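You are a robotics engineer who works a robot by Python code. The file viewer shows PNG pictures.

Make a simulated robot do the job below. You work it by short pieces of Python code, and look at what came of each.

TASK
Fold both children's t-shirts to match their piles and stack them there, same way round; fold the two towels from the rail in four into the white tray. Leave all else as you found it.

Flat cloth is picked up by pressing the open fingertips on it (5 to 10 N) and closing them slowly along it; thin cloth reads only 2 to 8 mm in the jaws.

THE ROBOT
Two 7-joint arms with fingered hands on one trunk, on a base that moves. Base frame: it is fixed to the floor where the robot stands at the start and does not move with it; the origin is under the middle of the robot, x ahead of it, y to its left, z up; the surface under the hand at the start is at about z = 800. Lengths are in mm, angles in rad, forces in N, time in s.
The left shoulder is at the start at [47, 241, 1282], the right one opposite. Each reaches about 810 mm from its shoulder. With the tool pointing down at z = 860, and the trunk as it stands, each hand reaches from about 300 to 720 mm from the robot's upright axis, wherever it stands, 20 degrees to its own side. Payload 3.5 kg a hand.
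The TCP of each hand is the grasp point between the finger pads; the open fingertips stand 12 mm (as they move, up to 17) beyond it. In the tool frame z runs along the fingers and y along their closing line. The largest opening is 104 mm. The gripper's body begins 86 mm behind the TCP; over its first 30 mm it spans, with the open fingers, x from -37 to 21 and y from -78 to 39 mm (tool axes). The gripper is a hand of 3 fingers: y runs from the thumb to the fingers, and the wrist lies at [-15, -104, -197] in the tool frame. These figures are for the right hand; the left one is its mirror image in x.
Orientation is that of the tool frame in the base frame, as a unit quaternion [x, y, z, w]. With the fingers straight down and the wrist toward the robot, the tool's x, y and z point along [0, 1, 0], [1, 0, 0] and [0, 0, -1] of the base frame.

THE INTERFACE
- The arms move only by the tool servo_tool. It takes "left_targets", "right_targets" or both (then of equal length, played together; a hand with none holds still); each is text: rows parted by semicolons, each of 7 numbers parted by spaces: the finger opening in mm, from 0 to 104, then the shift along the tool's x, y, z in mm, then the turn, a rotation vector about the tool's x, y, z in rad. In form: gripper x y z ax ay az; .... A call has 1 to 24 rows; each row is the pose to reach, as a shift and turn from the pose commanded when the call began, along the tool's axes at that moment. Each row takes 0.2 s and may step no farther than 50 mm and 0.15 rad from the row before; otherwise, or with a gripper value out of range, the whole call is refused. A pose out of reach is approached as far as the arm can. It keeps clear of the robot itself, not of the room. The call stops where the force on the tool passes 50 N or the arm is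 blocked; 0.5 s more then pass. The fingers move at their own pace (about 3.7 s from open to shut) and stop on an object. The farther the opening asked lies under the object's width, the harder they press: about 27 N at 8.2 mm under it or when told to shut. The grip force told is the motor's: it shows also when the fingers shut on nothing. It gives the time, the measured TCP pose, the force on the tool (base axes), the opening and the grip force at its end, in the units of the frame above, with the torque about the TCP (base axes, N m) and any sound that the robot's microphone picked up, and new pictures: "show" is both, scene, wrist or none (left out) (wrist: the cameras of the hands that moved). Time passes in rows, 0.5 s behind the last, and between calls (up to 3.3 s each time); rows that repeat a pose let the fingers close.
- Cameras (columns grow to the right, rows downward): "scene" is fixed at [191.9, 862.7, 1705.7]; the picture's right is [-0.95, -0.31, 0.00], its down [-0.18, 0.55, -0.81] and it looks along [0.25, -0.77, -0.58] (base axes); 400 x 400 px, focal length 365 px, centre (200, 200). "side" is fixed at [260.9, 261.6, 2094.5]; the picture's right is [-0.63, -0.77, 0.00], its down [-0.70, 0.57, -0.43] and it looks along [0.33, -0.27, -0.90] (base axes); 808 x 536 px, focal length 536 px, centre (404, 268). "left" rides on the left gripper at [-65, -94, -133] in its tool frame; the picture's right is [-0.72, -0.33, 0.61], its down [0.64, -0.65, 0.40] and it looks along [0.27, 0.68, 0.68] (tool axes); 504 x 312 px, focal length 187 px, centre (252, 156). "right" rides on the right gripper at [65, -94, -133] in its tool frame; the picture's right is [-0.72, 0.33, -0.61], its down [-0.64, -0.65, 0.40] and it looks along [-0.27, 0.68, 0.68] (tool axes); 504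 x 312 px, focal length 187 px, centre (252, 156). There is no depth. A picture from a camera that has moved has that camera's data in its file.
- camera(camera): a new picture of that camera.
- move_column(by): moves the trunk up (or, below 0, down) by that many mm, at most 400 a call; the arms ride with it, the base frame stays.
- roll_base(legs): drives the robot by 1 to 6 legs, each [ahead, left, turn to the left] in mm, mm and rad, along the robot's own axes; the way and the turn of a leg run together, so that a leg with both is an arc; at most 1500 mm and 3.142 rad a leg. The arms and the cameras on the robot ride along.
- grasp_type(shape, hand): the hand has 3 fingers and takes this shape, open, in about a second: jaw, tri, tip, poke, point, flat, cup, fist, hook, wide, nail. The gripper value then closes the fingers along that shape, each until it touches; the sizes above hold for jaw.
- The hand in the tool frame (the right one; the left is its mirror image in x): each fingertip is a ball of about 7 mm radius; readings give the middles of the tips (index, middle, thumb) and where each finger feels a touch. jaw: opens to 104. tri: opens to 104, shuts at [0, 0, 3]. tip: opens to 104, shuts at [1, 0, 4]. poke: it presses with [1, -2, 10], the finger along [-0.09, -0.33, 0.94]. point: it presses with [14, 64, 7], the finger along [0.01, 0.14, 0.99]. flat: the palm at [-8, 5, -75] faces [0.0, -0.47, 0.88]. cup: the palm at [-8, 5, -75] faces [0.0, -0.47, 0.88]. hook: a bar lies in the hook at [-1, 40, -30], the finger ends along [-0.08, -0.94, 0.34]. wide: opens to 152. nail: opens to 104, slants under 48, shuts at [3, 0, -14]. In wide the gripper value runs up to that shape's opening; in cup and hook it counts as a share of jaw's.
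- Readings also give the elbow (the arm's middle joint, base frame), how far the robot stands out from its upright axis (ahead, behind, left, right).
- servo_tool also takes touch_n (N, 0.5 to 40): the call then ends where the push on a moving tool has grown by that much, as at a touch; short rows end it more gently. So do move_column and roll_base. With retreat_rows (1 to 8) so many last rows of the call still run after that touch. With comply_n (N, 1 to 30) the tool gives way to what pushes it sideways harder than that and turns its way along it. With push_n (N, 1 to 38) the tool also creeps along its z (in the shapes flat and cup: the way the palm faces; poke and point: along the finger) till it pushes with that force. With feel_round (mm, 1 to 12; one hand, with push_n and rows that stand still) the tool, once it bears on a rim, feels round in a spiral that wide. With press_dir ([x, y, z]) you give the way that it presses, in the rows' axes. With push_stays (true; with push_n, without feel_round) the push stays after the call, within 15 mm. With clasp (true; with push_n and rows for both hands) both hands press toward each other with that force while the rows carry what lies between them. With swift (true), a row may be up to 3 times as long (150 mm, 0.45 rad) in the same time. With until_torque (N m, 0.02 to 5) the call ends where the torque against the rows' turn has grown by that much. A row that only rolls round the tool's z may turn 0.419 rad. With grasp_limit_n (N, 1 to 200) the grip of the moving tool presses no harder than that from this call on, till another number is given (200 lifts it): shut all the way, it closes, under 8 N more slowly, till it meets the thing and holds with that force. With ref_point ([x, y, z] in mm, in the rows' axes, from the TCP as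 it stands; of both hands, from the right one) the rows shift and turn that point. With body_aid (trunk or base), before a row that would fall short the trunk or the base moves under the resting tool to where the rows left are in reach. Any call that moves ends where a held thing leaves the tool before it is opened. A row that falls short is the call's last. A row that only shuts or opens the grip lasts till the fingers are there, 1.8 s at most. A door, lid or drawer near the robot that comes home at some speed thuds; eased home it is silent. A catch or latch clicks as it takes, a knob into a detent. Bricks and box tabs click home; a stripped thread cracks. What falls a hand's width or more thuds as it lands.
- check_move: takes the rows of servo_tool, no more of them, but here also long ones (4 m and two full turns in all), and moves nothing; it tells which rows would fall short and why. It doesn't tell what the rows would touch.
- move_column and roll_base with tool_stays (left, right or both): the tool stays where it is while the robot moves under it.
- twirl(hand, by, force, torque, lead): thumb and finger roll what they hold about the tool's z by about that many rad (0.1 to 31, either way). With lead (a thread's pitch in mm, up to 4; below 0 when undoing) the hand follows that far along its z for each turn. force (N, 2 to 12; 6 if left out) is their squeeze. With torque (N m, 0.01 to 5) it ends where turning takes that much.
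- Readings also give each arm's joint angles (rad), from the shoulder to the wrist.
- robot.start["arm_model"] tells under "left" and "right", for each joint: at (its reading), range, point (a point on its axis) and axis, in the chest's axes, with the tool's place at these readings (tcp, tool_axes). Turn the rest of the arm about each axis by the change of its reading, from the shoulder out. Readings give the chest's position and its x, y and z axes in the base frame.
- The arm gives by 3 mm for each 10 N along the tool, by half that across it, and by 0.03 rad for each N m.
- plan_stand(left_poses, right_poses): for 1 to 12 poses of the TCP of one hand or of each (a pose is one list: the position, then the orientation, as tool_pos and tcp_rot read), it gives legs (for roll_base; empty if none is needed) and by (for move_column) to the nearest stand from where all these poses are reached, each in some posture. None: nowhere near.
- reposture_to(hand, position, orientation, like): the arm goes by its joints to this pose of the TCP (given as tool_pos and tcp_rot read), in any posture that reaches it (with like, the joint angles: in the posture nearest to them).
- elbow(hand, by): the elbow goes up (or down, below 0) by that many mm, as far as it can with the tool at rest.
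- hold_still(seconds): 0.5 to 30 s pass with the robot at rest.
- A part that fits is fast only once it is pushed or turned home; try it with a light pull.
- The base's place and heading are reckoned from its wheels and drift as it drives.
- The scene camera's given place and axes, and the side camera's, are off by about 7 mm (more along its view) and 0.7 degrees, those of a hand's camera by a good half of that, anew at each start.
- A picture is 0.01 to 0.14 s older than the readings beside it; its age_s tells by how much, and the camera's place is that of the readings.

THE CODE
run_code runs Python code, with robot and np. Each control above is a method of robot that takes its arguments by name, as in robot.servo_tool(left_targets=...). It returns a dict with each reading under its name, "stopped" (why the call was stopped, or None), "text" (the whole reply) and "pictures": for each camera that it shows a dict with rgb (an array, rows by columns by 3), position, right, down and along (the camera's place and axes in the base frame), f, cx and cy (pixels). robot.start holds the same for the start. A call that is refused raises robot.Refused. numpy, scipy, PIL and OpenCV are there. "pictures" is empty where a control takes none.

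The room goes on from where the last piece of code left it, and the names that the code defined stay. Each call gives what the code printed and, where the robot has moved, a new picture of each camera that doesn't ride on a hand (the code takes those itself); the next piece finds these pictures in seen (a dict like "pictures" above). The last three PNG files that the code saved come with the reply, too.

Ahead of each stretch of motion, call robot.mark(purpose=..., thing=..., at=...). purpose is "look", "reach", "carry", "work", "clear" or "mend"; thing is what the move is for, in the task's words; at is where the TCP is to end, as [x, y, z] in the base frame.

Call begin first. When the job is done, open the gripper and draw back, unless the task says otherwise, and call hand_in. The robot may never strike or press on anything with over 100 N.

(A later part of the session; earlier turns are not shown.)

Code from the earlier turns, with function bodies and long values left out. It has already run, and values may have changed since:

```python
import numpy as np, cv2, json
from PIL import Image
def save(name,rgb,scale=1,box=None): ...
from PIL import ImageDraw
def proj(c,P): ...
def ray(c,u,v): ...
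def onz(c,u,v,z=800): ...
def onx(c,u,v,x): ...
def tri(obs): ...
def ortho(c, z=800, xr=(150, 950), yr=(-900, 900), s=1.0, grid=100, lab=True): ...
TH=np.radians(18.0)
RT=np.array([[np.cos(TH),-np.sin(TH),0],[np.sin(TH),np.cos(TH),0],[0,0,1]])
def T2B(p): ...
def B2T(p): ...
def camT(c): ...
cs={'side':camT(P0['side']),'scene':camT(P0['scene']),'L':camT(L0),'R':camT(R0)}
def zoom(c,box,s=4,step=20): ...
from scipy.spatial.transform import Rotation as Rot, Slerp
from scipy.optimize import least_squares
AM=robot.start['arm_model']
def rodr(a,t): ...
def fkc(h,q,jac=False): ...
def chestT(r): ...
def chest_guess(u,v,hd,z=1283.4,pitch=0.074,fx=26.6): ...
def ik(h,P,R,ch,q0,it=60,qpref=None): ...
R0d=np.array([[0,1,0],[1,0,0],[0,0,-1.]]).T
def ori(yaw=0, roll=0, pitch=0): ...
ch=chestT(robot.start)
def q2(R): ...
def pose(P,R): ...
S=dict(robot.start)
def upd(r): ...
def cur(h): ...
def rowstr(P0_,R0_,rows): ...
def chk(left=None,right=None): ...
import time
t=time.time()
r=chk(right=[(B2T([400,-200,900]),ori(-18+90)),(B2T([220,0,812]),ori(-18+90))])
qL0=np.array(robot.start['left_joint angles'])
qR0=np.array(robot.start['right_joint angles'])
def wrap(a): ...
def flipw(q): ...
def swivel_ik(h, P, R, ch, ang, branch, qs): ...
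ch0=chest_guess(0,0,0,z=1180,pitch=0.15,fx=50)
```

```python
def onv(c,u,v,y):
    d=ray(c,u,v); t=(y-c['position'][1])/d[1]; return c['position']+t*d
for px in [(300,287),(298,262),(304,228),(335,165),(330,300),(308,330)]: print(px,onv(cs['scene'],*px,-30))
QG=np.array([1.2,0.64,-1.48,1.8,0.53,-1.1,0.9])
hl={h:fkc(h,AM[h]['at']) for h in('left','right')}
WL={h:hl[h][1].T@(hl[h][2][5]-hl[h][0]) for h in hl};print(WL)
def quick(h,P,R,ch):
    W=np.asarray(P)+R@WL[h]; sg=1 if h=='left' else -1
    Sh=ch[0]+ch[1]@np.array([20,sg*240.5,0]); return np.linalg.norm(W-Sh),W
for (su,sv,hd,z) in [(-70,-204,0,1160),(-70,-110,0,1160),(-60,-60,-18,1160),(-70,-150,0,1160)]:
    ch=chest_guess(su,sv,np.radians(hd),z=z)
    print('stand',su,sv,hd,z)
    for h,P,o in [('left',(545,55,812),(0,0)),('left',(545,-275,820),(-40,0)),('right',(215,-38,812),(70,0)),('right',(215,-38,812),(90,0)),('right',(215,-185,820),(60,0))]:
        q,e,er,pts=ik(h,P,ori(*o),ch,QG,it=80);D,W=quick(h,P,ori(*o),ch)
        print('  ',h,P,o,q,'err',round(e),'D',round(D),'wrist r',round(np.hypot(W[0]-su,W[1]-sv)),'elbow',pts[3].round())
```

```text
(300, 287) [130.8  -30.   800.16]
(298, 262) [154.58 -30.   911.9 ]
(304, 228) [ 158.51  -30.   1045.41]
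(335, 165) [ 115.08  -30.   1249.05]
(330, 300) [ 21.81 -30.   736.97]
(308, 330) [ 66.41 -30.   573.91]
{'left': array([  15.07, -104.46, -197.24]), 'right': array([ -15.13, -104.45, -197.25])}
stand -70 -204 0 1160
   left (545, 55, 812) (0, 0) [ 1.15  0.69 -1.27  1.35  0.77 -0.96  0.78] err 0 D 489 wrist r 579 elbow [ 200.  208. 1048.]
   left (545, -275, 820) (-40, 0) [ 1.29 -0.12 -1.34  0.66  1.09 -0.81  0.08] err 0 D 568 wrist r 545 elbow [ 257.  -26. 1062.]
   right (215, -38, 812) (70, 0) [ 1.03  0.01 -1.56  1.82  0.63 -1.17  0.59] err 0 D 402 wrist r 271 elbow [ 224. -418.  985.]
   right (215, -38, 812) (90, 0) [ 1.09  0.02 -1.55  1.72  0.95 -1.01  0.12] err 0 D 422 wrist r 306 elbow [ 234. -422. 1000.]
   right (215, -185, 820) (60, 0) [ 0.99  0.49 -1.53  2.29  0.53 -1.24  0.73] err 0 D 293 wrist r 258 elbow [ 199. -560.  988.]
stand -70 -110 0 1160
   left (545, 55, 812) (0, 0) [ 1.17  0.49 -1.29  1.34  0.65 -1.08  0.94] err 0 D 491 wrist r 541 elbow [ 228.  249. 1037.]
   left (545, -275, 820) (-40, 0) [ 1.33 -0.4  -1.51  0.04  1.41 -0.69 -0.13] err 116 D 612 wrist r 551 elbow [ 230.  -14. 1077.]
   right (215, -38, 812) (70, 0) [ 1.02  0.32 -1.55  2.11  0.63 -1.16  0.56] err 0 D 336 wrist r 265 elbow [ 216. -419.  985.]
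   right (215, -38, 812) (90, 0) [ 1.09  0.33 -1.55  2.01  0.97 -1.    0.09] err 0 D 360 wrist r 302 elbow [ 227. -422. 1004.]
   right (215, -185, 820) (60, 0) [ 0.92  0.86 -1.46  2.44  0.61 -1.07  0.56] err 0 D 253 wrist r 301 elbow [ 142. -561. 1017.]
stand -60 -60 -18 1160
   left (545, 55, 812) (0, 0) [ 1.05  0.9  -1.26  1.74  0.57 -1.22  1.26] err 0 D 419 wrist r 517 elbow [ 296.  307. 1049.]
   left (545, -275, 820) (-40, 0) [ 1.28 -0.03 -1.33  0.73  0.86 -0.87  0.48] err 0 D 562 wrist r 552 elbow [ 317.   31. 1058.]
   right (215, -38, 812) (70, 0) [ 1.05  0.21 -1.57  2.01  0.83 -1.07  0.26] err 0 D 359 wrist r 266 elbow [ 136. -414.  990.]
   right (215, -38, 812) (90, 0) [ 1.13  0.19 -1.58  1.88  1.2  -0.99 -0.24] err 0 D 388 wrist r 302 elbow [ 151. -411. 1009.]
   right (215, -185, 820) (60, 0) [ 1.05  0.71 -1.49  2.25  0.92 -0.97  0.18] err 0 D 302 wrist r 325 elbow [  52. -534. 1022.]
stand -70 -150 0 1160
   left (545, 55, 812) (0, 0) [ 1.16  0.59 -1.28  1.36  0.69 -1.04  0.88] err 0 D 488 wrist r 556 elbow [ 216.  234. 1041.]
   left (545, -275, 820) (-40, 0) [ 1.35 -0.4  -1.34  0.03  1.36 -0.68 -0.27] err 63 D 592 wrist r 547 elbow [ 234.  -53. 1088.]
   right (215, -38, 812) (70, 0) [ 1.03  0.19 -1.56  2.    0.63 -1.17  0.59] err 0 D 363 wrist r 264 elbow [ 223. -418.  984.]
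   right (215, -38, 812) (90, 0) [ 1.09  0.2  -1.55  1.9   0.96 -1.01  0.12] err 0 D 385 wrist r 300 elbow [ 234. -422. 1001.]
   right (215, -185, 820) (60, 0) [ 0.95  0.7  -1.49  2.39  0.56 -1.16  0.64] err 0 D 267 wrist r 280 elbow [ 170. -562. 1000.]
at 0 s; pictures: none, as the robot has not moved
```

```python
for px in [(472,0),(459,128)]: print('wall corner',onx(cs['side'],*px,780))
def base_now():
    x,y,h=S['robot x, y, heading']; p=B2T([x,y,0]); return p[0],p[1],h-TH
def leg_to(u,v,hd):
    u0,v0,h0=base_now(); th=np.radians(hd)-h0
    d=rodr([0,0,1],-h0-th/2)@np.array([u-u0,v-v0,0])
    k=(th/2)/np.sin(th/2) if abs(th)>1e-6 else 1
    return [float(d[0]*k),float(d[1]*k),float(th)]
def mark(purpose,thing,atT): robot.mark(purpose=purpose,thing=thing,at=[float(round(x,1)) for x in T2B(atT)])
def st(r=None):
    if r is not None: print('stopped:',r.get('stopped'),'| t',r.get('clock'), '|', [ (k,r[k]) for k in r if 'sound' in k or 'short' in k or 'touch' in k])
    for h in('left','right'):
        p,R=cur(h); print(' ',h,p.round(1),'z',R[:,2].round(2),'y',R[:,1].round(2),'open',S[h+'_opening'],'gf',S[h+'_finger_force'],'F',B2T(S[h+'_force']).round(1),'q',np.array(S[h+'_joint angles']),'elb',B2T(S[h+'_elbow']).round())
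mark('reach','blue t-shirt',[547,27,812])
r=upd(robot.roll_base(legs=[leg_to(-70,-204,0)]));print(r['text']);print(base_now())
r=upd(robot.move_column(by=-120));print(r['text']);print(chestT(S));st(r)
```

```text
wall corner [ 780.   -825.38 1257.42]
wall corner [ 780.   -851.74  794.38]
clock: 2.0
left_tool_pos: [319.2, 28.4, 1335.0]
left_tcp_rot: [0.591, 0.806, 0.0, 0.0]
left_force: [-0.2, -0.2, 0.2]
left_ft_torque: [0.02, 0.01, 0.0]
left_opening: 103.7
left_finger_force: 0.0
left_shape: jaw
left_fingertips: [[-6.6, 58.2, 2.6], [10.6, 59.2, 3.6], [-0.4, -58.8, 1.9]]
left_joint angles: [2.356, 0.712, -1.445, 2.039, 1.691, -1.698, 1.337]
left_elbow: [89.0, 247.0, 1446.0]
right_tool_pos: [555.4, -300.9, 1417.1]
right_tcp_rot: [0.592, 0.806, 0.001, 0.001]
right_force: [-0.7, -0.1, -0.3]
right_ft_torque: [0.01, -0.11, -0.05]
right_opening: 103.6
right_finger_force: 0.0
right_shape: jaw
right_fingertips: [[6.8, 58.0, 3.8], [-10.8, 58.0, 4.6], [0.2, -58.8, 1.4]]
right_joint angles: [2.313, 0.677, -1.443, 1.339, -1.588, 1.712, -2.478]
right_elbow: [347.0, -535.0, 1442.0]
trunk travel left (down, up): [-378.0, 376.0]
robot x, y, heading: [-4.3, -217.8, 0.307]
stands out: [590.0, 240.0, 480.0, 480.0]
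chest position: [18.7, -212.4, 1283.4]
chest axes: [[0.9511, 0.2999, -0.0737], [-0.3007, 0.9537, 0.0006], [0.0704, 0.0216, 0.9973]]
(np.float64(-71.3934443949327), np.float64(-205.81133617327217), np.float64(-0.0071592653589793165))
clock: 4.1
left_tool_pos: [318.4, 29.0, 1215.9]
left_tcp_rot: [0.591, 0.807, 0.001, 0.003]
left_force: [0.2, -0.2, 0.5]
left_ft_torque: [0.02, 0.08, 0.02]
left_opening: 103.7
left_finger_force: 0.0
left_shape: jaw
left_fingertips: [[-6.6, 58.2, 2.6], [10.6, 59.2, 3.6], [-0.4, -58.8, 1.9]]
left_joint angles: [2.161, 0.639, -1.025, 2.122, 1.63, -2.011, 1.45]
left_elbow: [164.9, 254.0, 1280.0]
right_tool_pos: [554.3, -300.6, 1298.8]
right_tcp_rot: [0.592, 0.806, 0.002, 0.002]
right_force: [-0.1, 0.3, 0.0]
right_ft_torque: [-0.04, -0.02, -0.04]
right_opening: 103.7
right_finger_force: 0.1
right_shape: jaw
right_fingertips: [[6.8, 58.0, 3.8], [-10.8, 58.0, 4.6], [0.2, -58.8, 1.4]]
right_joint angles: [2.269, 0.705, -1.159, 1.473, -1.698, 1.895, -2.412]
right_elbow: [390.0, -531.0, 1296.0]
trunk travel left (down, up): [-258.0, 496.0]
robot x, y, heading: [-4.3, -218.3, 0.307]
stands out: [590.0, 240.0, 470.0, 490.0]
chest position: [48.7, -202.5, 1164.1]
chest axes: [[0.9409, 0.297, -0.1627], [-0.301, 0.9536, 0.0], [0.1552, 0.049, 0.9867]]
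(array([ -16.26, -207.64, 1164.1 ]), array([[ 0.99,  0.01,  0.16],
       [-0.01,  1.  , -0.  ],
       [-0.16,  0.  ,  0.99]]))
stopped: None | t 4.1 | []
  left [ 311.8  -70.8 1215.9] z [ 0.01 -0.   -1.  ] y [ 1.   -0.01  0.01] open 103.7 gf 0.0 F [ 0.1 -0.3  0.5] q [ 2.16  0.64 -1.02  2.12  1.63 -2.01  1.45] elb [ 235.  191. 1280.]
  right [ 434.3 -457.2 1298.8] z [ 0.01 -0.   -1.  ] y [ 1.   -0.01  0.01] open 103.7 gf 0.1 F [-0.   0.3  0. ] q [ 2.27  0.7  -1.16  1.47 -1.7   1.9  -2.41] elb [ 207. -626. 1296.]
at 4 s; pictures: scene, side
```

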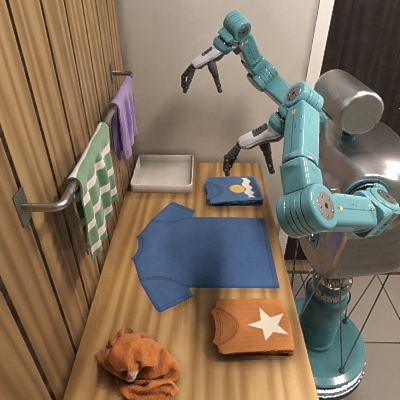

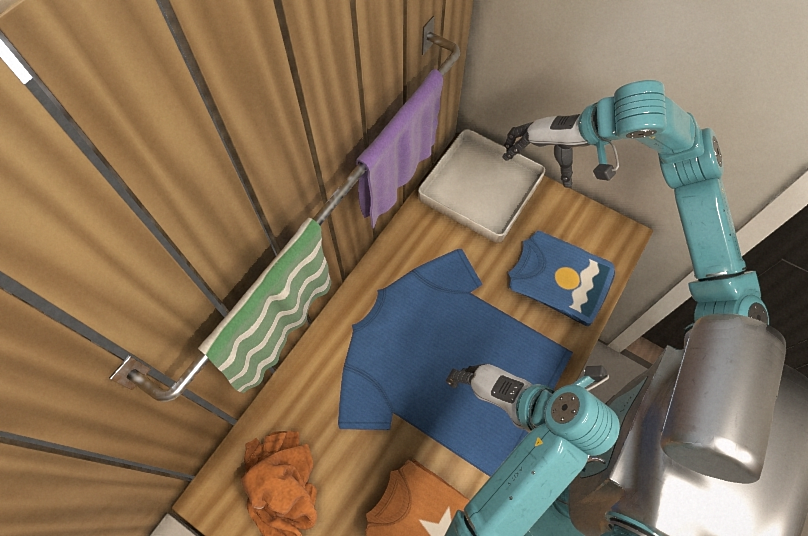

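```python
from scipy.interpolate import CubicSpline, PchipInterpolator
def dense(h,wps,N=200,smooth=True):
    # wps: list of (g,P,R); starts from the present pose; uniform in waypoint index
    P0_,R0_=cur(h); g0=GC[h]
    W=[(g0,P0_,R0_)]+[(w[0],np.asarray(w[1],float),w[2]) for w in wps]
    k=np.arange(len(W)); s=np.linspace(0,len(W)-1,N*(len(W)-1)//2+1)
    Ps=np.array([w[1] for w in W])
    P=PchipInterpolator(k,Ps)(s) if (smooth and len(W)>2) else np.stack([np.interp(s,k,Ps[:,i]) for i in range(3)],1)
    R=Slerp(k,Rot.from_matrix([w[2] for w in W]))(s)
    g=np.interp(s,k,[w[0] for w in W])
    return g,P,R
GC={'left':104.,'right':104.}
def plan(left=None,right=None,step=40,astep=0.12,gstep=None,ease=True,smooth=True):
    D={h:dense(h,w,smooth=smooth) for h,w in(('left',left),('right',right)) if w}
    cost=0
    for h,(g,P,R) in D.items():
        c=np.maximum(np.linalg.norm(np.diff(P,axis=0),axis=1)/step,(R[1:]*R[:-1].inv()).magnitude()/astep)
        if gstep: c=np.maximum(c,np.abs(np.diff(g))/gstep)
        cost=np.maximum(cost,c)
    C=np.r_[0,np.cumsum(cost+1e-9)]
    n=max(1,int(np.ceil(C[-1]+(1 if ease else 0))))
    w=np.ones(n)
    if ease and n>=3: w[0]=.5;w[-1]=.5
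    tt=np.cumsum(w)/w.sum()*C[-1]
    idx=np.interp(tt,C,np.arange(len(C)))
    out={}
    for h,(g,P,R) in D.items():
        ar=np.arange(len(C)); Rs=Slerp(ar,R)(np.clip(idx,0,ar[-1])).as_matrix()
        out[h]=[(float(np.interp(i,ar,g)),np.array([np.interp(i,ar,P[:,j]) for j in range(3)]),Rs[m]) for m,i in enumerate(idx)]
    return out
def check(pl):
    kw={}
    for h,rows in pl.items():
        rr=rows if len(rows)<=24 else [rows[i] for i in np.linspace(0,len(rows)-1,24).round().astype(int)]
        kw[h+'_targets']=rowstr(*cur(h),rr)
    t=robot.check_move(**kw)['text']; t='\n'.join(l for l in t.split('\n') if 'fingertips at' not in l)
    return t
PICS={}
def run(pl,show=None,**kw):
    n=len(next(iter(pl.values()))); nc=int(np.ceil(n/24)); b=np.linspace(0,n,nc+1).round().astype(int)
    for i in range(nc):
        k={h+'_targets':rowstr(*cur(h),rows[b[i]:b[i+1]]) for h,rows in pl.items()}
        if show and i==nc-1:k['show']=show
        r=upd(robot.servo_tool(**k,**kw))
        for h,rows in pl.items(): GC[h]=rows[b[i+1]-1][0]
        for c,p in r.get('pictures',{}).items(): PICS[c]=camT(p)
        if r['stopped']: print('STOPPED',r['stopped']);break
    for h,rows in pl.items():
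        e=np.linalg.norm(cur(h)[0]-rows[-1][1])
        if e>4 and not kw.get('push_n') and not kw.get('touch_n'): print('!!',h,'off by',round(e,1))
    return r
def go(left=None,right=None,step=40,astep=0.12,show=None,force=False,gstep=None,smooth=True,ease=True,**kw):
    pl=plan(left,right,step,astep,gstep,smooth=smooth,ease=ease)
    t=check(pl)
    if 'short' in t and not force: raise RuntimeError(t)
    return run(pl,show,**kw)
def cam(n):
    p=robot.camera(camera=n)['pictures'][n]; PICS[n]=camT(p); return PICS[n]
def simjoint(h,q1):
    q0=np.array(S[h+'_joint angles']);cp,cR=chestT(S)
    for s in np.linspace(0,1,9):
        p,R,pts,_=fkc(h,q0+(q1-q0)*s); print(round(s,2),(cR@p+cp).round(),'wrist',(cR@pts[5]+cp).round(),'elb',(cR@pts[3]+cp).round())
ch=chestT(S)
for P,o in [((230,-120,920),(80,0)),((330,-300,1000),(60,0))]:
    q1,e,_,_=ik('right',P,ori(*o),ch,QG);print(q1,e);simjoint('right',q1)
print(check(plan(left=[(70,[480,10,1020],ori(-35)),(36,[547,27,850],ori(-60))])))
```

```text
[ 1.45  0.24 -1.49  2.18  1.02 -1.17  0.54] 3.9367202321260586e-05
0.0 [ 434. -457. 1299.] wrist [ 328. -471. 1496.] elb [ 206. -625. 1296.]
0.12 [ 419. -306. 1267.] wrist [ 353. -424. 1445.] elb [ 229. -611. 1278.]
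0.25 [ 363. -189. 1275.] wrist [ 366. -380. 1390.] elb [ 249. -595. 1256.]
0.38 [ 328. -121. 1312.] wrist [ 367. -341. 1334.] elb [ 265. -580. 1230.]
0.5 [ 346.  -88. 1329.] wrist [ 356. -306. 1280.] elb [ 279. -564. 1202.]
0.62 [ 392.  -67. 1280.] wrist [ 335. -277. 1229.] elb [ 288. -547. 1173.]
0.75 [ 404.  -54. 1163.] wrist [ 305. -254. 1184.] elb [ 293. -530. 1142.]
0.88 [ 346.  -67. 1023.] wrist [ 268. -236. 1146.] elb [ 293. -513. 1110.]
1.0 [ 230. -120.  920.] wrist [ 227. -225. 1117.] elb [ 289. -495. 1078.]
[ 1.61  0.87 -1.29  2.28  1.4  -1.16  0.38] 0.012328935232138846
0.0 [ 434. -457. 1299.] wrist [ 328. -471. 1496.] elb [ 206. -625. 1296.]
0.12 [ 411. -331. 1286.] wrist [ 341. -458. 1457.] elb [ 214. -630. 1277.]
0.25 [ 357. -243. 1322.] wrist [ 348. -445. 1418.] elb [ 220. -635. 1258.]
0.38 [ 335. -210. 1386.] wrist [ 350. -433. 1378.] elb [ 223. -640. 1238.]
0.5 [ 375. -218. 1423.] wrist [ 348. -423. 1338.] elb [ 225. -644. 1218.]
0.62 [ 447. -237. 1384.] wrist [ 340. -415. 1299.] elb [ 225. -649. 1198.]
0.75 [ 488. -251. 1265.] wrist [ 328. -407. 1263.] elb [ 224. -653. 1179.]
0.88 [ 448. -266. 1114.] wrist [ 312. -402. 1228.] elb [ 221. -658. 1160.]
1.0 [ 330. -300. 1000.] wrist [ 291. -398. 1197.] elb [ 216. -662. 1142.]
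every row is in reach
at 4 s; pictures: scene, side
```

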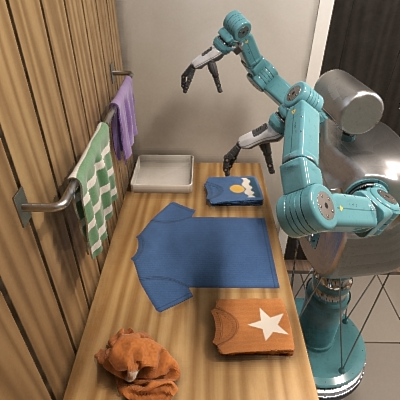

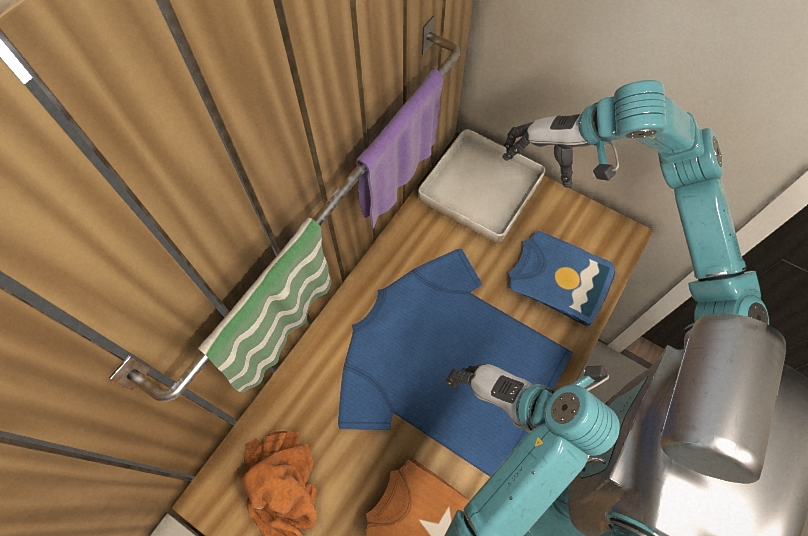

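```python
mark('reach','blue t-shirt, left sleeve',[547,27,855])
r=go(left=[(70,[480,10,1020],ori(-35)),(36,[545,27,855],ori(-60))],step=48,show='wrist');st(r)
mark('reach','blue t-shirt, left hem corner',[260,-200,960])
P=[260,-200,960];R=ori(70)
q1,e,_,_=ik('right',P,R,chestT(S),QG)
try:
    r=upd(robot.reposture_to(hand='right',position=list(map(float,T2B(P))),orientation=q2(R),like=q1.tolist()));st(r)
except robot.Refused as ex: print('refused',ex)
save('a.png',np.vstack([cam('left')['rgb'],cam('right')['rgb']]),2)
```

```text
stopped: None | t 6.8 | []
  left [543.1  27.6 852.4] z [-0.  0. -1.] y [ 0.5  -0.87 -0.01] open 35.4 gf 0.0 F [ 0.2 -0.2  0.3] q [ 1.35  0.71 -1.24  1.14  1.72 -1.02 -0.79] elb [ 239.  207. 1076.]
  right [ 435.5 -457.3 1297.3] z [ 0. -0. -1.] y [ 1.   -0.01  0.  ] open 103.7 gf 0.0 F [ 0.   0.1 -0.3] q [ 2.27  0.71 -1.16  1.48 -1.7   1.89 -2.41] elb [ 208. -626. 1296.]
stopped: None | t 12.4 | []
  left [543.3  27.8 852.8] z [-0.  0. -1.] y [ 0.5  -0.87 -0.  ] open 35.2 gf 0.0 F [-0.2 -0.2  0.3] q [ 1.37  0.72 -1.29  1.15  1.75 -1.   -0.79] elb [ 239.  209. 1080.]
  right [ 259.8 -200.4  959.6] z [ 0. -0. -1.] y [ 0.34  0.94 -0.  ] open 103.7 gf 0.0 F [0.2 0.3 0. ] q [ 1.52  0.52 -1.38  2.35  1.14 -1.22  0.6 ] elb [ 272. -576. 1107.]
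at 12 s; pictures: scene, side, a.png
```

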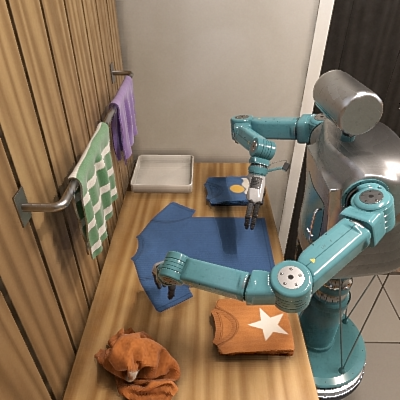

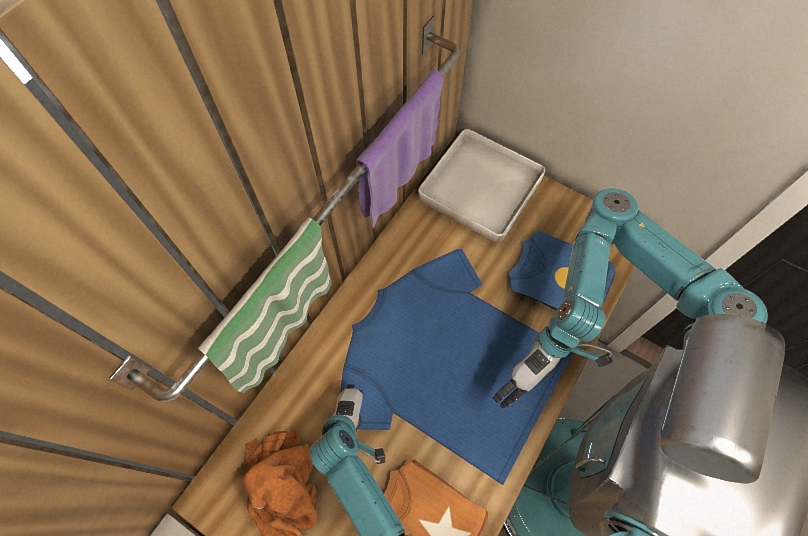

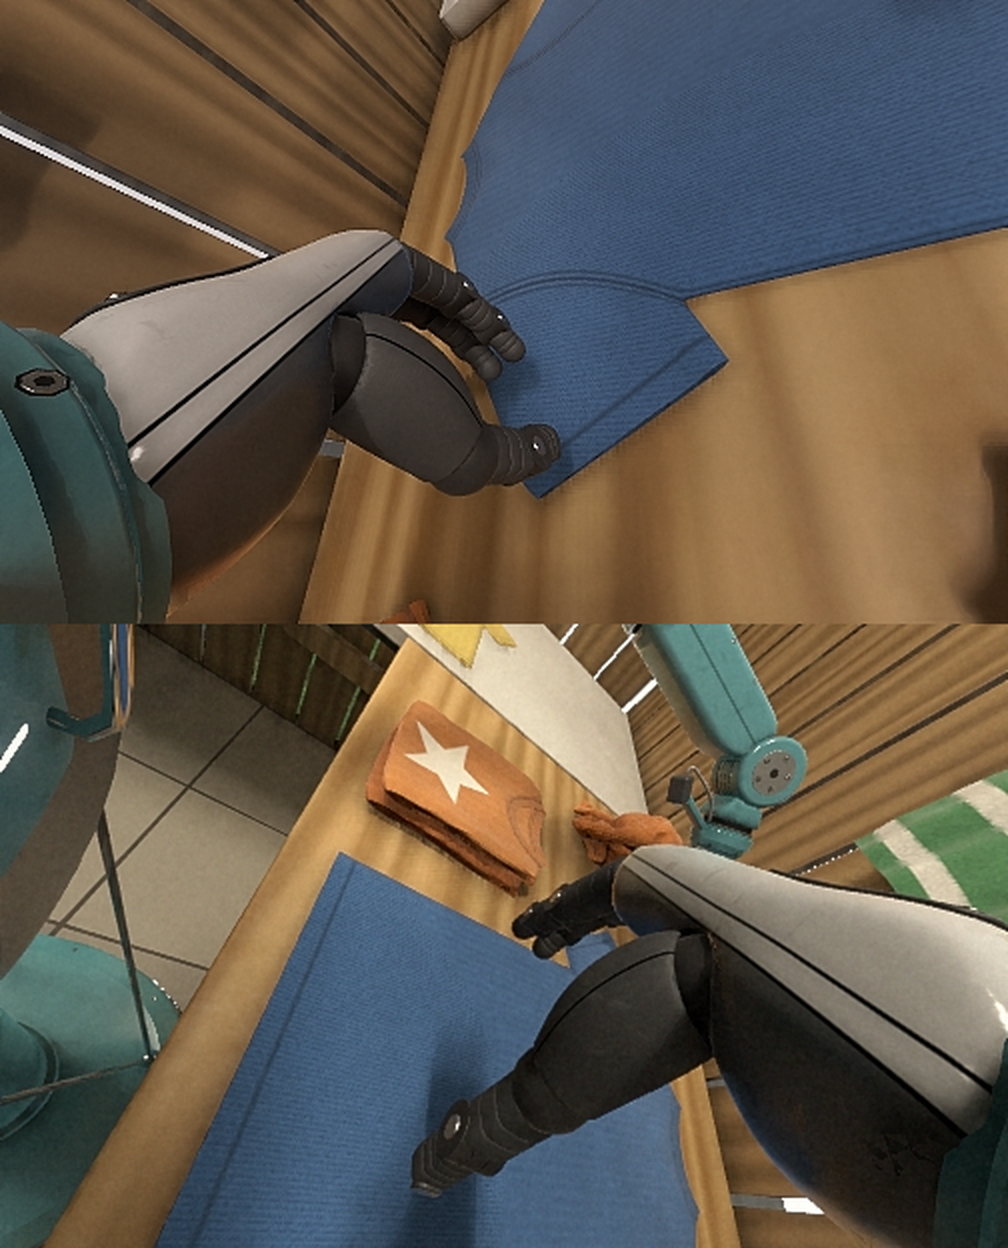

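```python
def fingers(h):
    P,R=cur(h); return np.array(S[h+'_fingertips'])@R.T+P
def omark(im,pts,xr,yr,s,col=(255,0,0),rad=7):
    I=Image.fromarray(im);D=ImageDraw.Draw(I)
    for p in pts:
        c=(yr[1]-p[1])*s;r=(xr[1]-p[0])*s;D.ellipse([c-rad*s,r-rad*s,c+rad*s,r+rad*s],outline=col)
    return np.array(I)
kw=dict(xr=(120,720),yr=(-300,260),s=1.6,grid=50)
a=omark(ortho(PICS['left'],z=802,**kw),fingers('left'),kw['xr'],kw['yr'],kw['s'])
b=ortho(PICS['right'],z=802,**kw)
save('a.png',np.hstack([a,b]))
for h in('left','right'): print(h,proj(PICS[h],fingers(h))[0])
save('b.png',zoom(PICS['right'],(160,0,360,120),6))
save('c.png',ortho(camT(seen['side']),z=825,xr=(120,720),yr=(-750,300),s=1.6,grid=50))
```

```text
left [[254.07 170.73]
 [241.27 179.61]
 [267.66 216.61]]
right [[259.24 149.71]
 [269.49 159.8 ]
 [218.57 257.42]]
at 12 s; pictures: a.png, b.png, c.png
```

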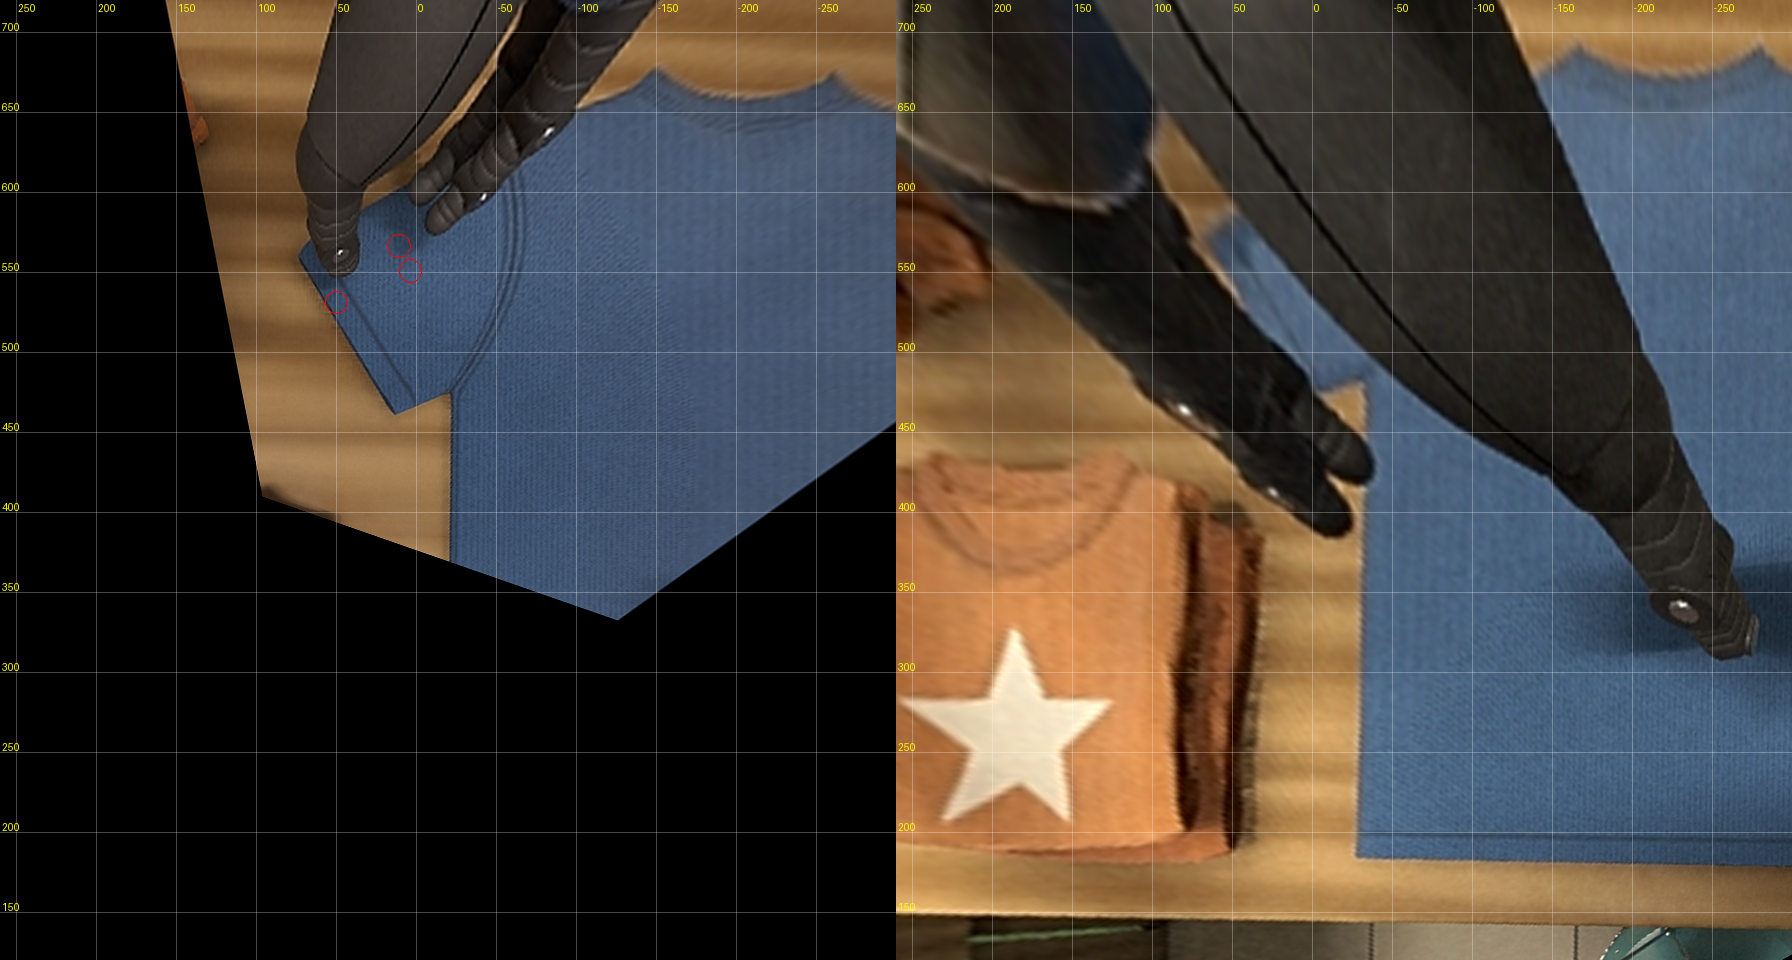

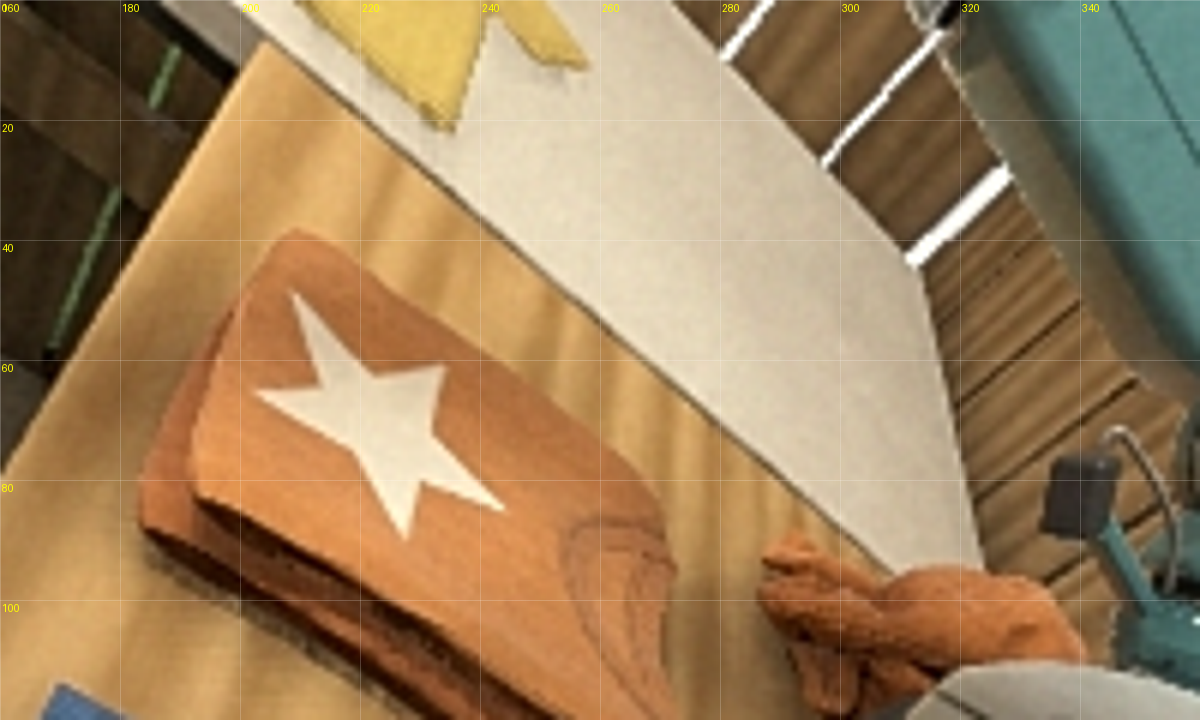

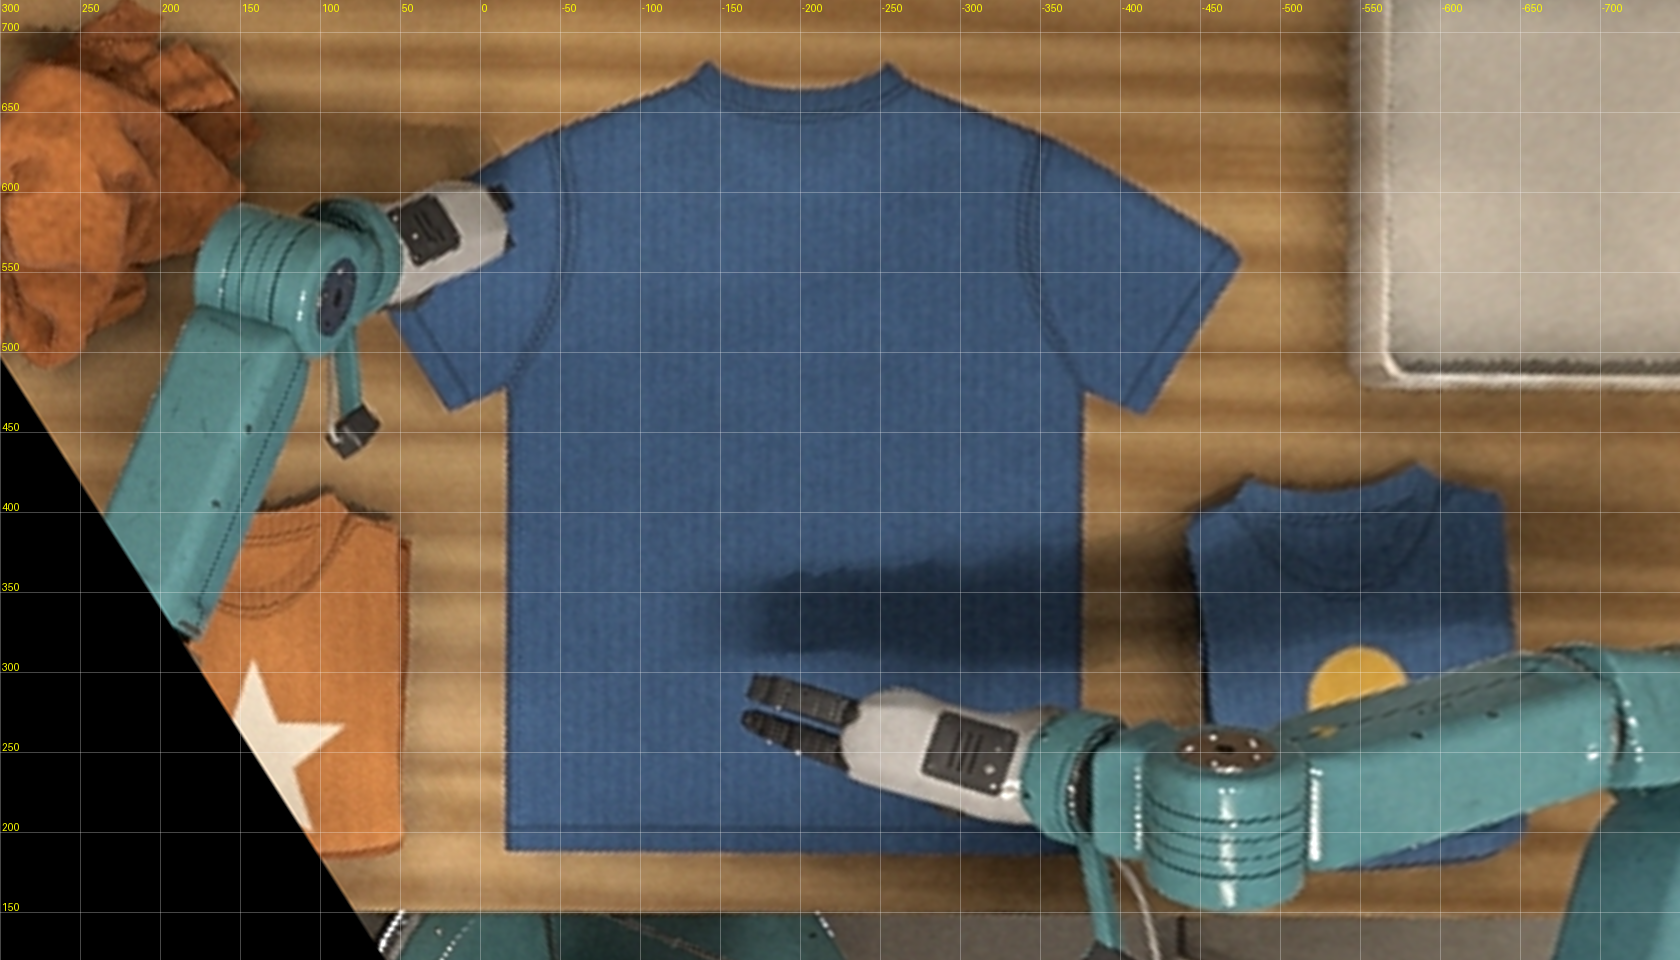

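```python
mark('reach','blue t-shirt, left sleeve and hem corner',[210,-62,815])
r=go(left=[(36,[544,22,845],ori(-60)),(36,[544,20,822],ori(-60))],right=[(50,[218,-85,875],ori(82)),(36,[210,-62,822],ori(85))],step=35,gstep=6);st(r)
print(S['left_fingertips'],S['right_fingertips'])
def still(hs,g,n): return {h:[(g[h] if isinstance(g,dict) else g,*cur(h))]*n for h in hs}
r=run(still(['left','right'],36,5),show='wrist',push_n=7);st(r);print(r['text'])
save('a.png',np.vstack([PICS['left']['rgb'],PICS['right']['rgb']]),2)
```

```text
Traceback (most recent call last):
  File "code13", line 3, in <module>
    r=go(left=[(36,[544,22,845],ori(-60)),(36,[544,20,822],ori(-60))],right=[(50,[218,-85,875],ori(82)),(36,[210,-62,822],ori(85))],step=35,gstep=6);st(r)
  File "code10", line 56, in go
    if 'short' in t and not force: raise RuntimeError(t)
                                   ^^^^^^^^^^^^^^^^^^^^^
RuntimeError: right hand would fall short: row 5, 6, 7, 8, 9, 10, 11, 12, 13 (row 5: the arm would meet the robot's body; short by 14.0 mm and 0.017 rad; another posture of the arm reaches the last pose; with body_aid the robot looks for a place from which the rows are in reach)
at 12 s; pictures: scene, side
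```

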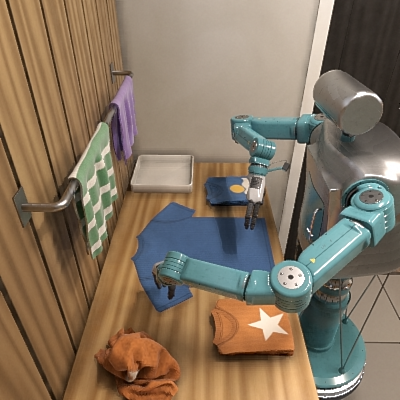

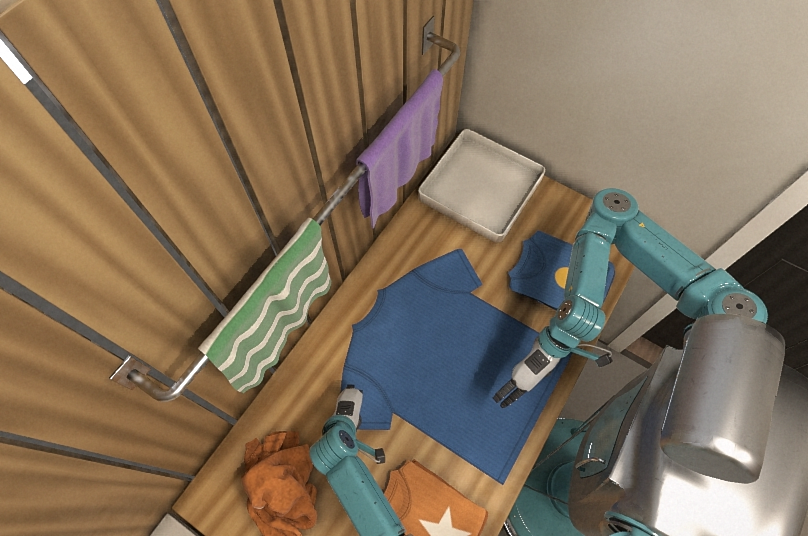

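```python
for u in(210,220):
  for yaw,roll in[(90,0),(100,0),(110,0),(120,0),(90,10),(100,10)]:
    o=ori(yaw,roll)
    t=check(plan(right=[(50,[u+12,-95,885],o),(36,[u,-62,812],o),(0,[u,-110,860],o),(0,[u,-165,815],o),(30,[u,-200,830],o)]))
    print(u,yaw,roll,t[:170])
```

```text
210 90 0 every row is in reach
210 100 0 every row is in reach
210 110 0 every row is in reach
210 120 0 every row is in reach
210 90 10 every row is in reach
210 100 10 every row is in reach
220 90 0 every row is in reach
220 100 0 every row is in reach
220 110 0 every row is in reach
220 120 0 every row is in reach
220 90 10 every row is in reach
220 100 10 every row is in reach
at 12 s; pictures: scene, side
```

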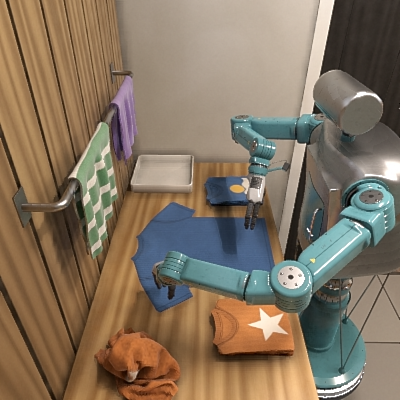

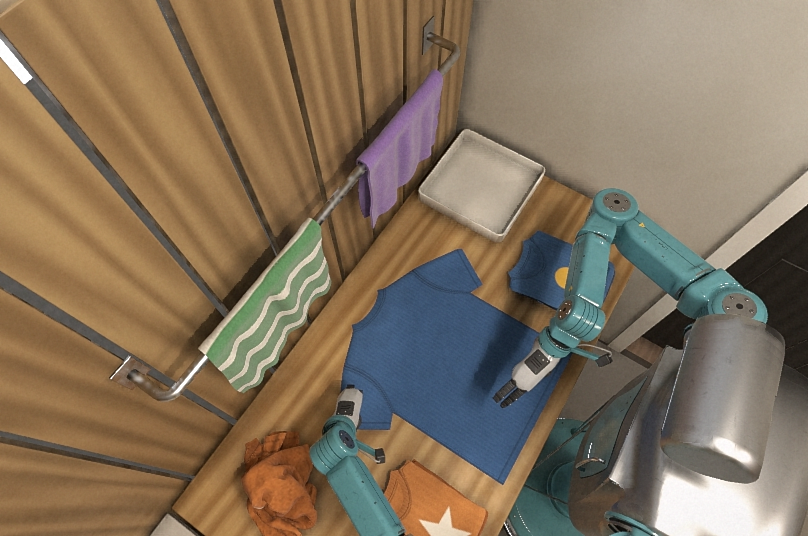

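```python
mark('reach','blue t-shirt, left sleeve and hem corner',[210,-62,815])
r=go(left=[(36,[544,22,845],ori(-60)),(36,[544,20,822],ori(-60))],right=[(50,[222,-90,880],ori(95)),(36,[210,-62,822],ori(95))],step=35,gstep=6);st(r)
print(S['left_fingertips'],S['right_fingertips'])
def still(hs,g,n): return {h:[(g[h] if isinstance(g,dict) else g,*cur(h))]*n for h in hs}
r=run(still(['left','right'],36,5),show='wrist',push_n=7);st(r);print(r['text'])
save('a.png',np.vstack([PICS['left']['rgb'],PICS['right']['rgb']]),2)
```

```text
stopped: None | t 15.4 | []
  left [544.4  19.4 822.4] z [-0. -0. -1.] y [ 0.5  -0.87 -0.  ] open 35.2 gf 0.1 F [-0.1 -0.1  0.4] q [ 1.32  0.68 -1.28  1.09  1.74 -0.95 -0.83] elb [ 241.  198. 1065.]
  right [210.  -61.6 823.3] z [ 0.  0. -1.] y [-0.08  1.    0.  ] open 36.1 gf 0.1 F [-0.1 -0.1  0. ] q [ 1.3   0.07 -1.67  1.87  1.   -0.95  0.19] elb [ 275. -442. 1029.]
[[-5.7, 24.9, 4.6], [11.1, 24.8, 3.8], [0.4, -25.2, 3.3]] [[6.0, 23.4, 4.6], [-10.7, 26.4, 3.3], [0.5, -22.8, 1.6]]
stopped: None | t 16.9 | []
  left [544.5  19.3 813.2] z [ 0. -0. -1.] y [ 0.5  -0.86  0.  ] open 35.8 gf 0.0 F [-1.1  0.1  6.3] q [ 1.29  0.67 -1.27  1.07  1.74 -0.94 -0.85] elb [ 241.  195. 1060.]
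  right [209.3 -61.  812.3] z [ 0.  0. -1.] y [-0.09  1.    0.  ] open 37.2 gf 5.0 F [ 0.2 -0.1  9.8] q [ 1.28  0.06 -1.68  1.84  0.98 -0.93  0.18] elb [ 272. -441. 1023.]
clock: 16.9
left_tool_pos: [511.9, 186.6, 813.2]
left_tcp_rot: [0.913, 0.408, 0.0, 0.002]
left_force: [-1.1, -0.2, 6.3]
left_mean force: [-0.46, -0.21, 2.57]
left_ft_torque: [0.04, 0.0, 0.04]
left_opening: 35.8
left_finger_force: 0.0
left_shape: jaw
left_fingertips: [[-5.8, 24.2, 3.6], [11.1, 24.8, 3.8], [-0.6, -26.2, 2.8]]
left_joint angles: [1.295, 0.665, -1.274, 1.066, 1.742, -0.941, -0.852]
left_elbow: [169.0, 260.0, 1060.0]
right_tool_pos: [217.9, 6.7, 812.3]
right_tcp_rot: [-0.199, 0.98, 0.001, 0.001]
right_force: [0.2, 0.0, 9.8]
right_mean force: [0.25, 0.05, 2.85]
right_ft_torque: [-0.3, -0.17, 0.01]
right_opening: 37.2
right_finger_force: 5.0
right_shape: jaw
right_fingertips: [[5.4, 24.3, 3.4], [-10.9, 25.2, 2.6], [-0.4, -26.1, 3.5]]
right_joint angles: [1.276, 0.061, -1.682, 1.843, 0.983, -0.929, 0.182]
right_elbow: [395.0, -335.0, 1023.0]
left joints allow a turn about the tool's z of: [0.524, -2.793]
right joints allow a turn about the tool's z of: [0.175, -1.571]
trunk travel left (down, up): [-258.0, 496.0]
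robot x, y, heading: [-4.3, -218.3, 0.307]
stands out: [660.0, 240.0, 470.0, 300.0]
chest position: [48.8, -202.9, 1163.8]
chest axes: [[0.9409, 0.2971, -0.1629], [-0.301, 0.9536, 0.0003], [0.1555, 0.0487, 0.9866]]
at 17 s; pictures: scene, side, a.png
```

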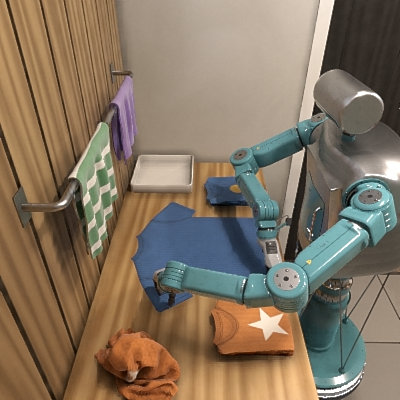

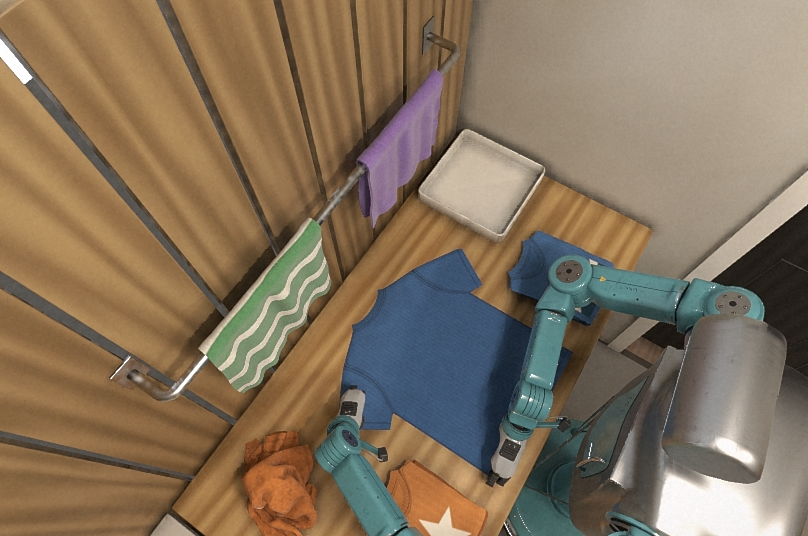

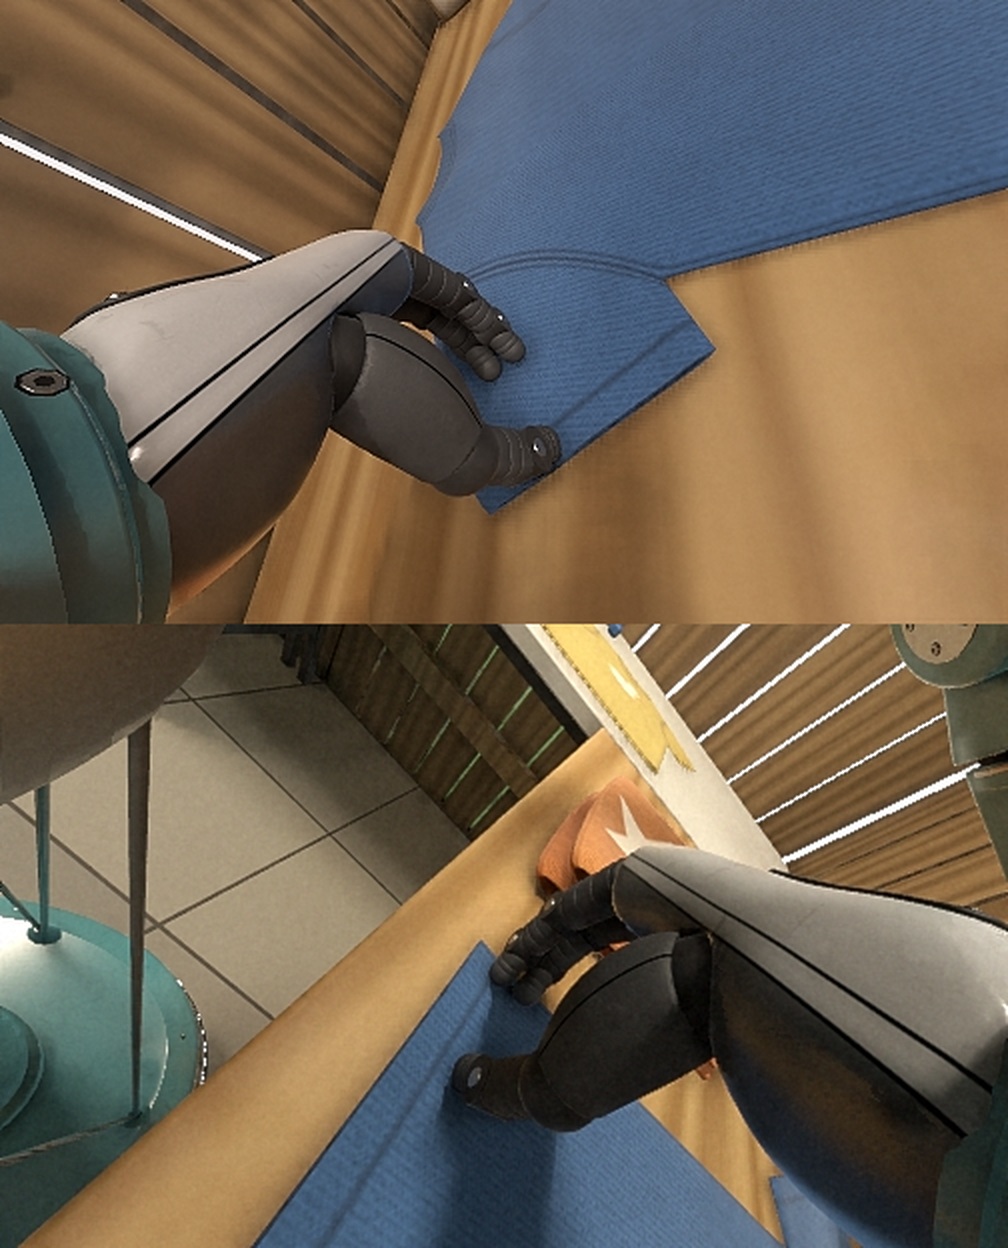

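```python
def pinch(sh,g0,push=7,show='wrist',n=None):
    # sh: {hand: share of the half opening that the TCP shifts along tool y}
    n=n or int(np.ceil(max(g0.values() if isinstance(g0,dict) else [g0])/5.2))
    pl={}
    for h,k in sh.items():
        P,R=cur(h); g=g0[h] if isinstance(g0,dict) else g0
        rows=[]
        for i in range(1,n+1):
            f=i/n; rows.append((g*(1-f),P+R[:,1]*k*(g-4)/2*f,R))
        rows+= [rows[-1]]*2
        pl[h]=rows
    return run(pl,show=show,push_n=push)
mark('work','blue t-shirt, pinch left side',[210,-78,812])
r=pinch({'left':1,'right':-1},36);st(r);print(S['left_fingertips'],S['right_fingertips']);print([l for l in r['text'].split('\n') if 'touch' in l or 'feel' in l])
def wr(name='a.png',s=2): save(name,np.vstack([PICS['left']['rgb'],PICS['right']['rgb']]),s)
def wz(name='a.png',s=5): save(name,np.hstack([zoom(PICS['left'],(190,110,370,290),s,0),zoom(PICS['right'],(134,110,314,290),s,0)]))
wz()
```

```text
stopped: None | t 19.2 | []
  left [552.1   5.1 812.6] z [-0. -0. -1.] y [ 0.5  -0.86  0.  ] open 3.6 gf 26.9 F [-1.8  0.2  7.9] q [ 1.31  0.61 -1.27  1.02  1.73 -0.94 -0.85] elb [ 249.  182. 1059.]
  right [210.7 -76.3 810.5] z [ 0.    0.01 -1.  ] y [-0.08  1.    0.01] open 5.6 gf 27.4 F [0.3 2.3 6.3] q [ 1.27  0.12 -1.69  1.89  0.98 -0.92  0.17] elb [ 272. -457. 1022.]
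[[-9.0, 7.9, 4.2], [10.7, 5.1, 1.9], [-2.3, -4.1, 0.4]] [[13.4, 4.3, 1.5], [-10.9, 6.8, 1.6], [0.6, -2.0, -0.4]]
[]
at 20 s; pictures: scene, side, a.png
```

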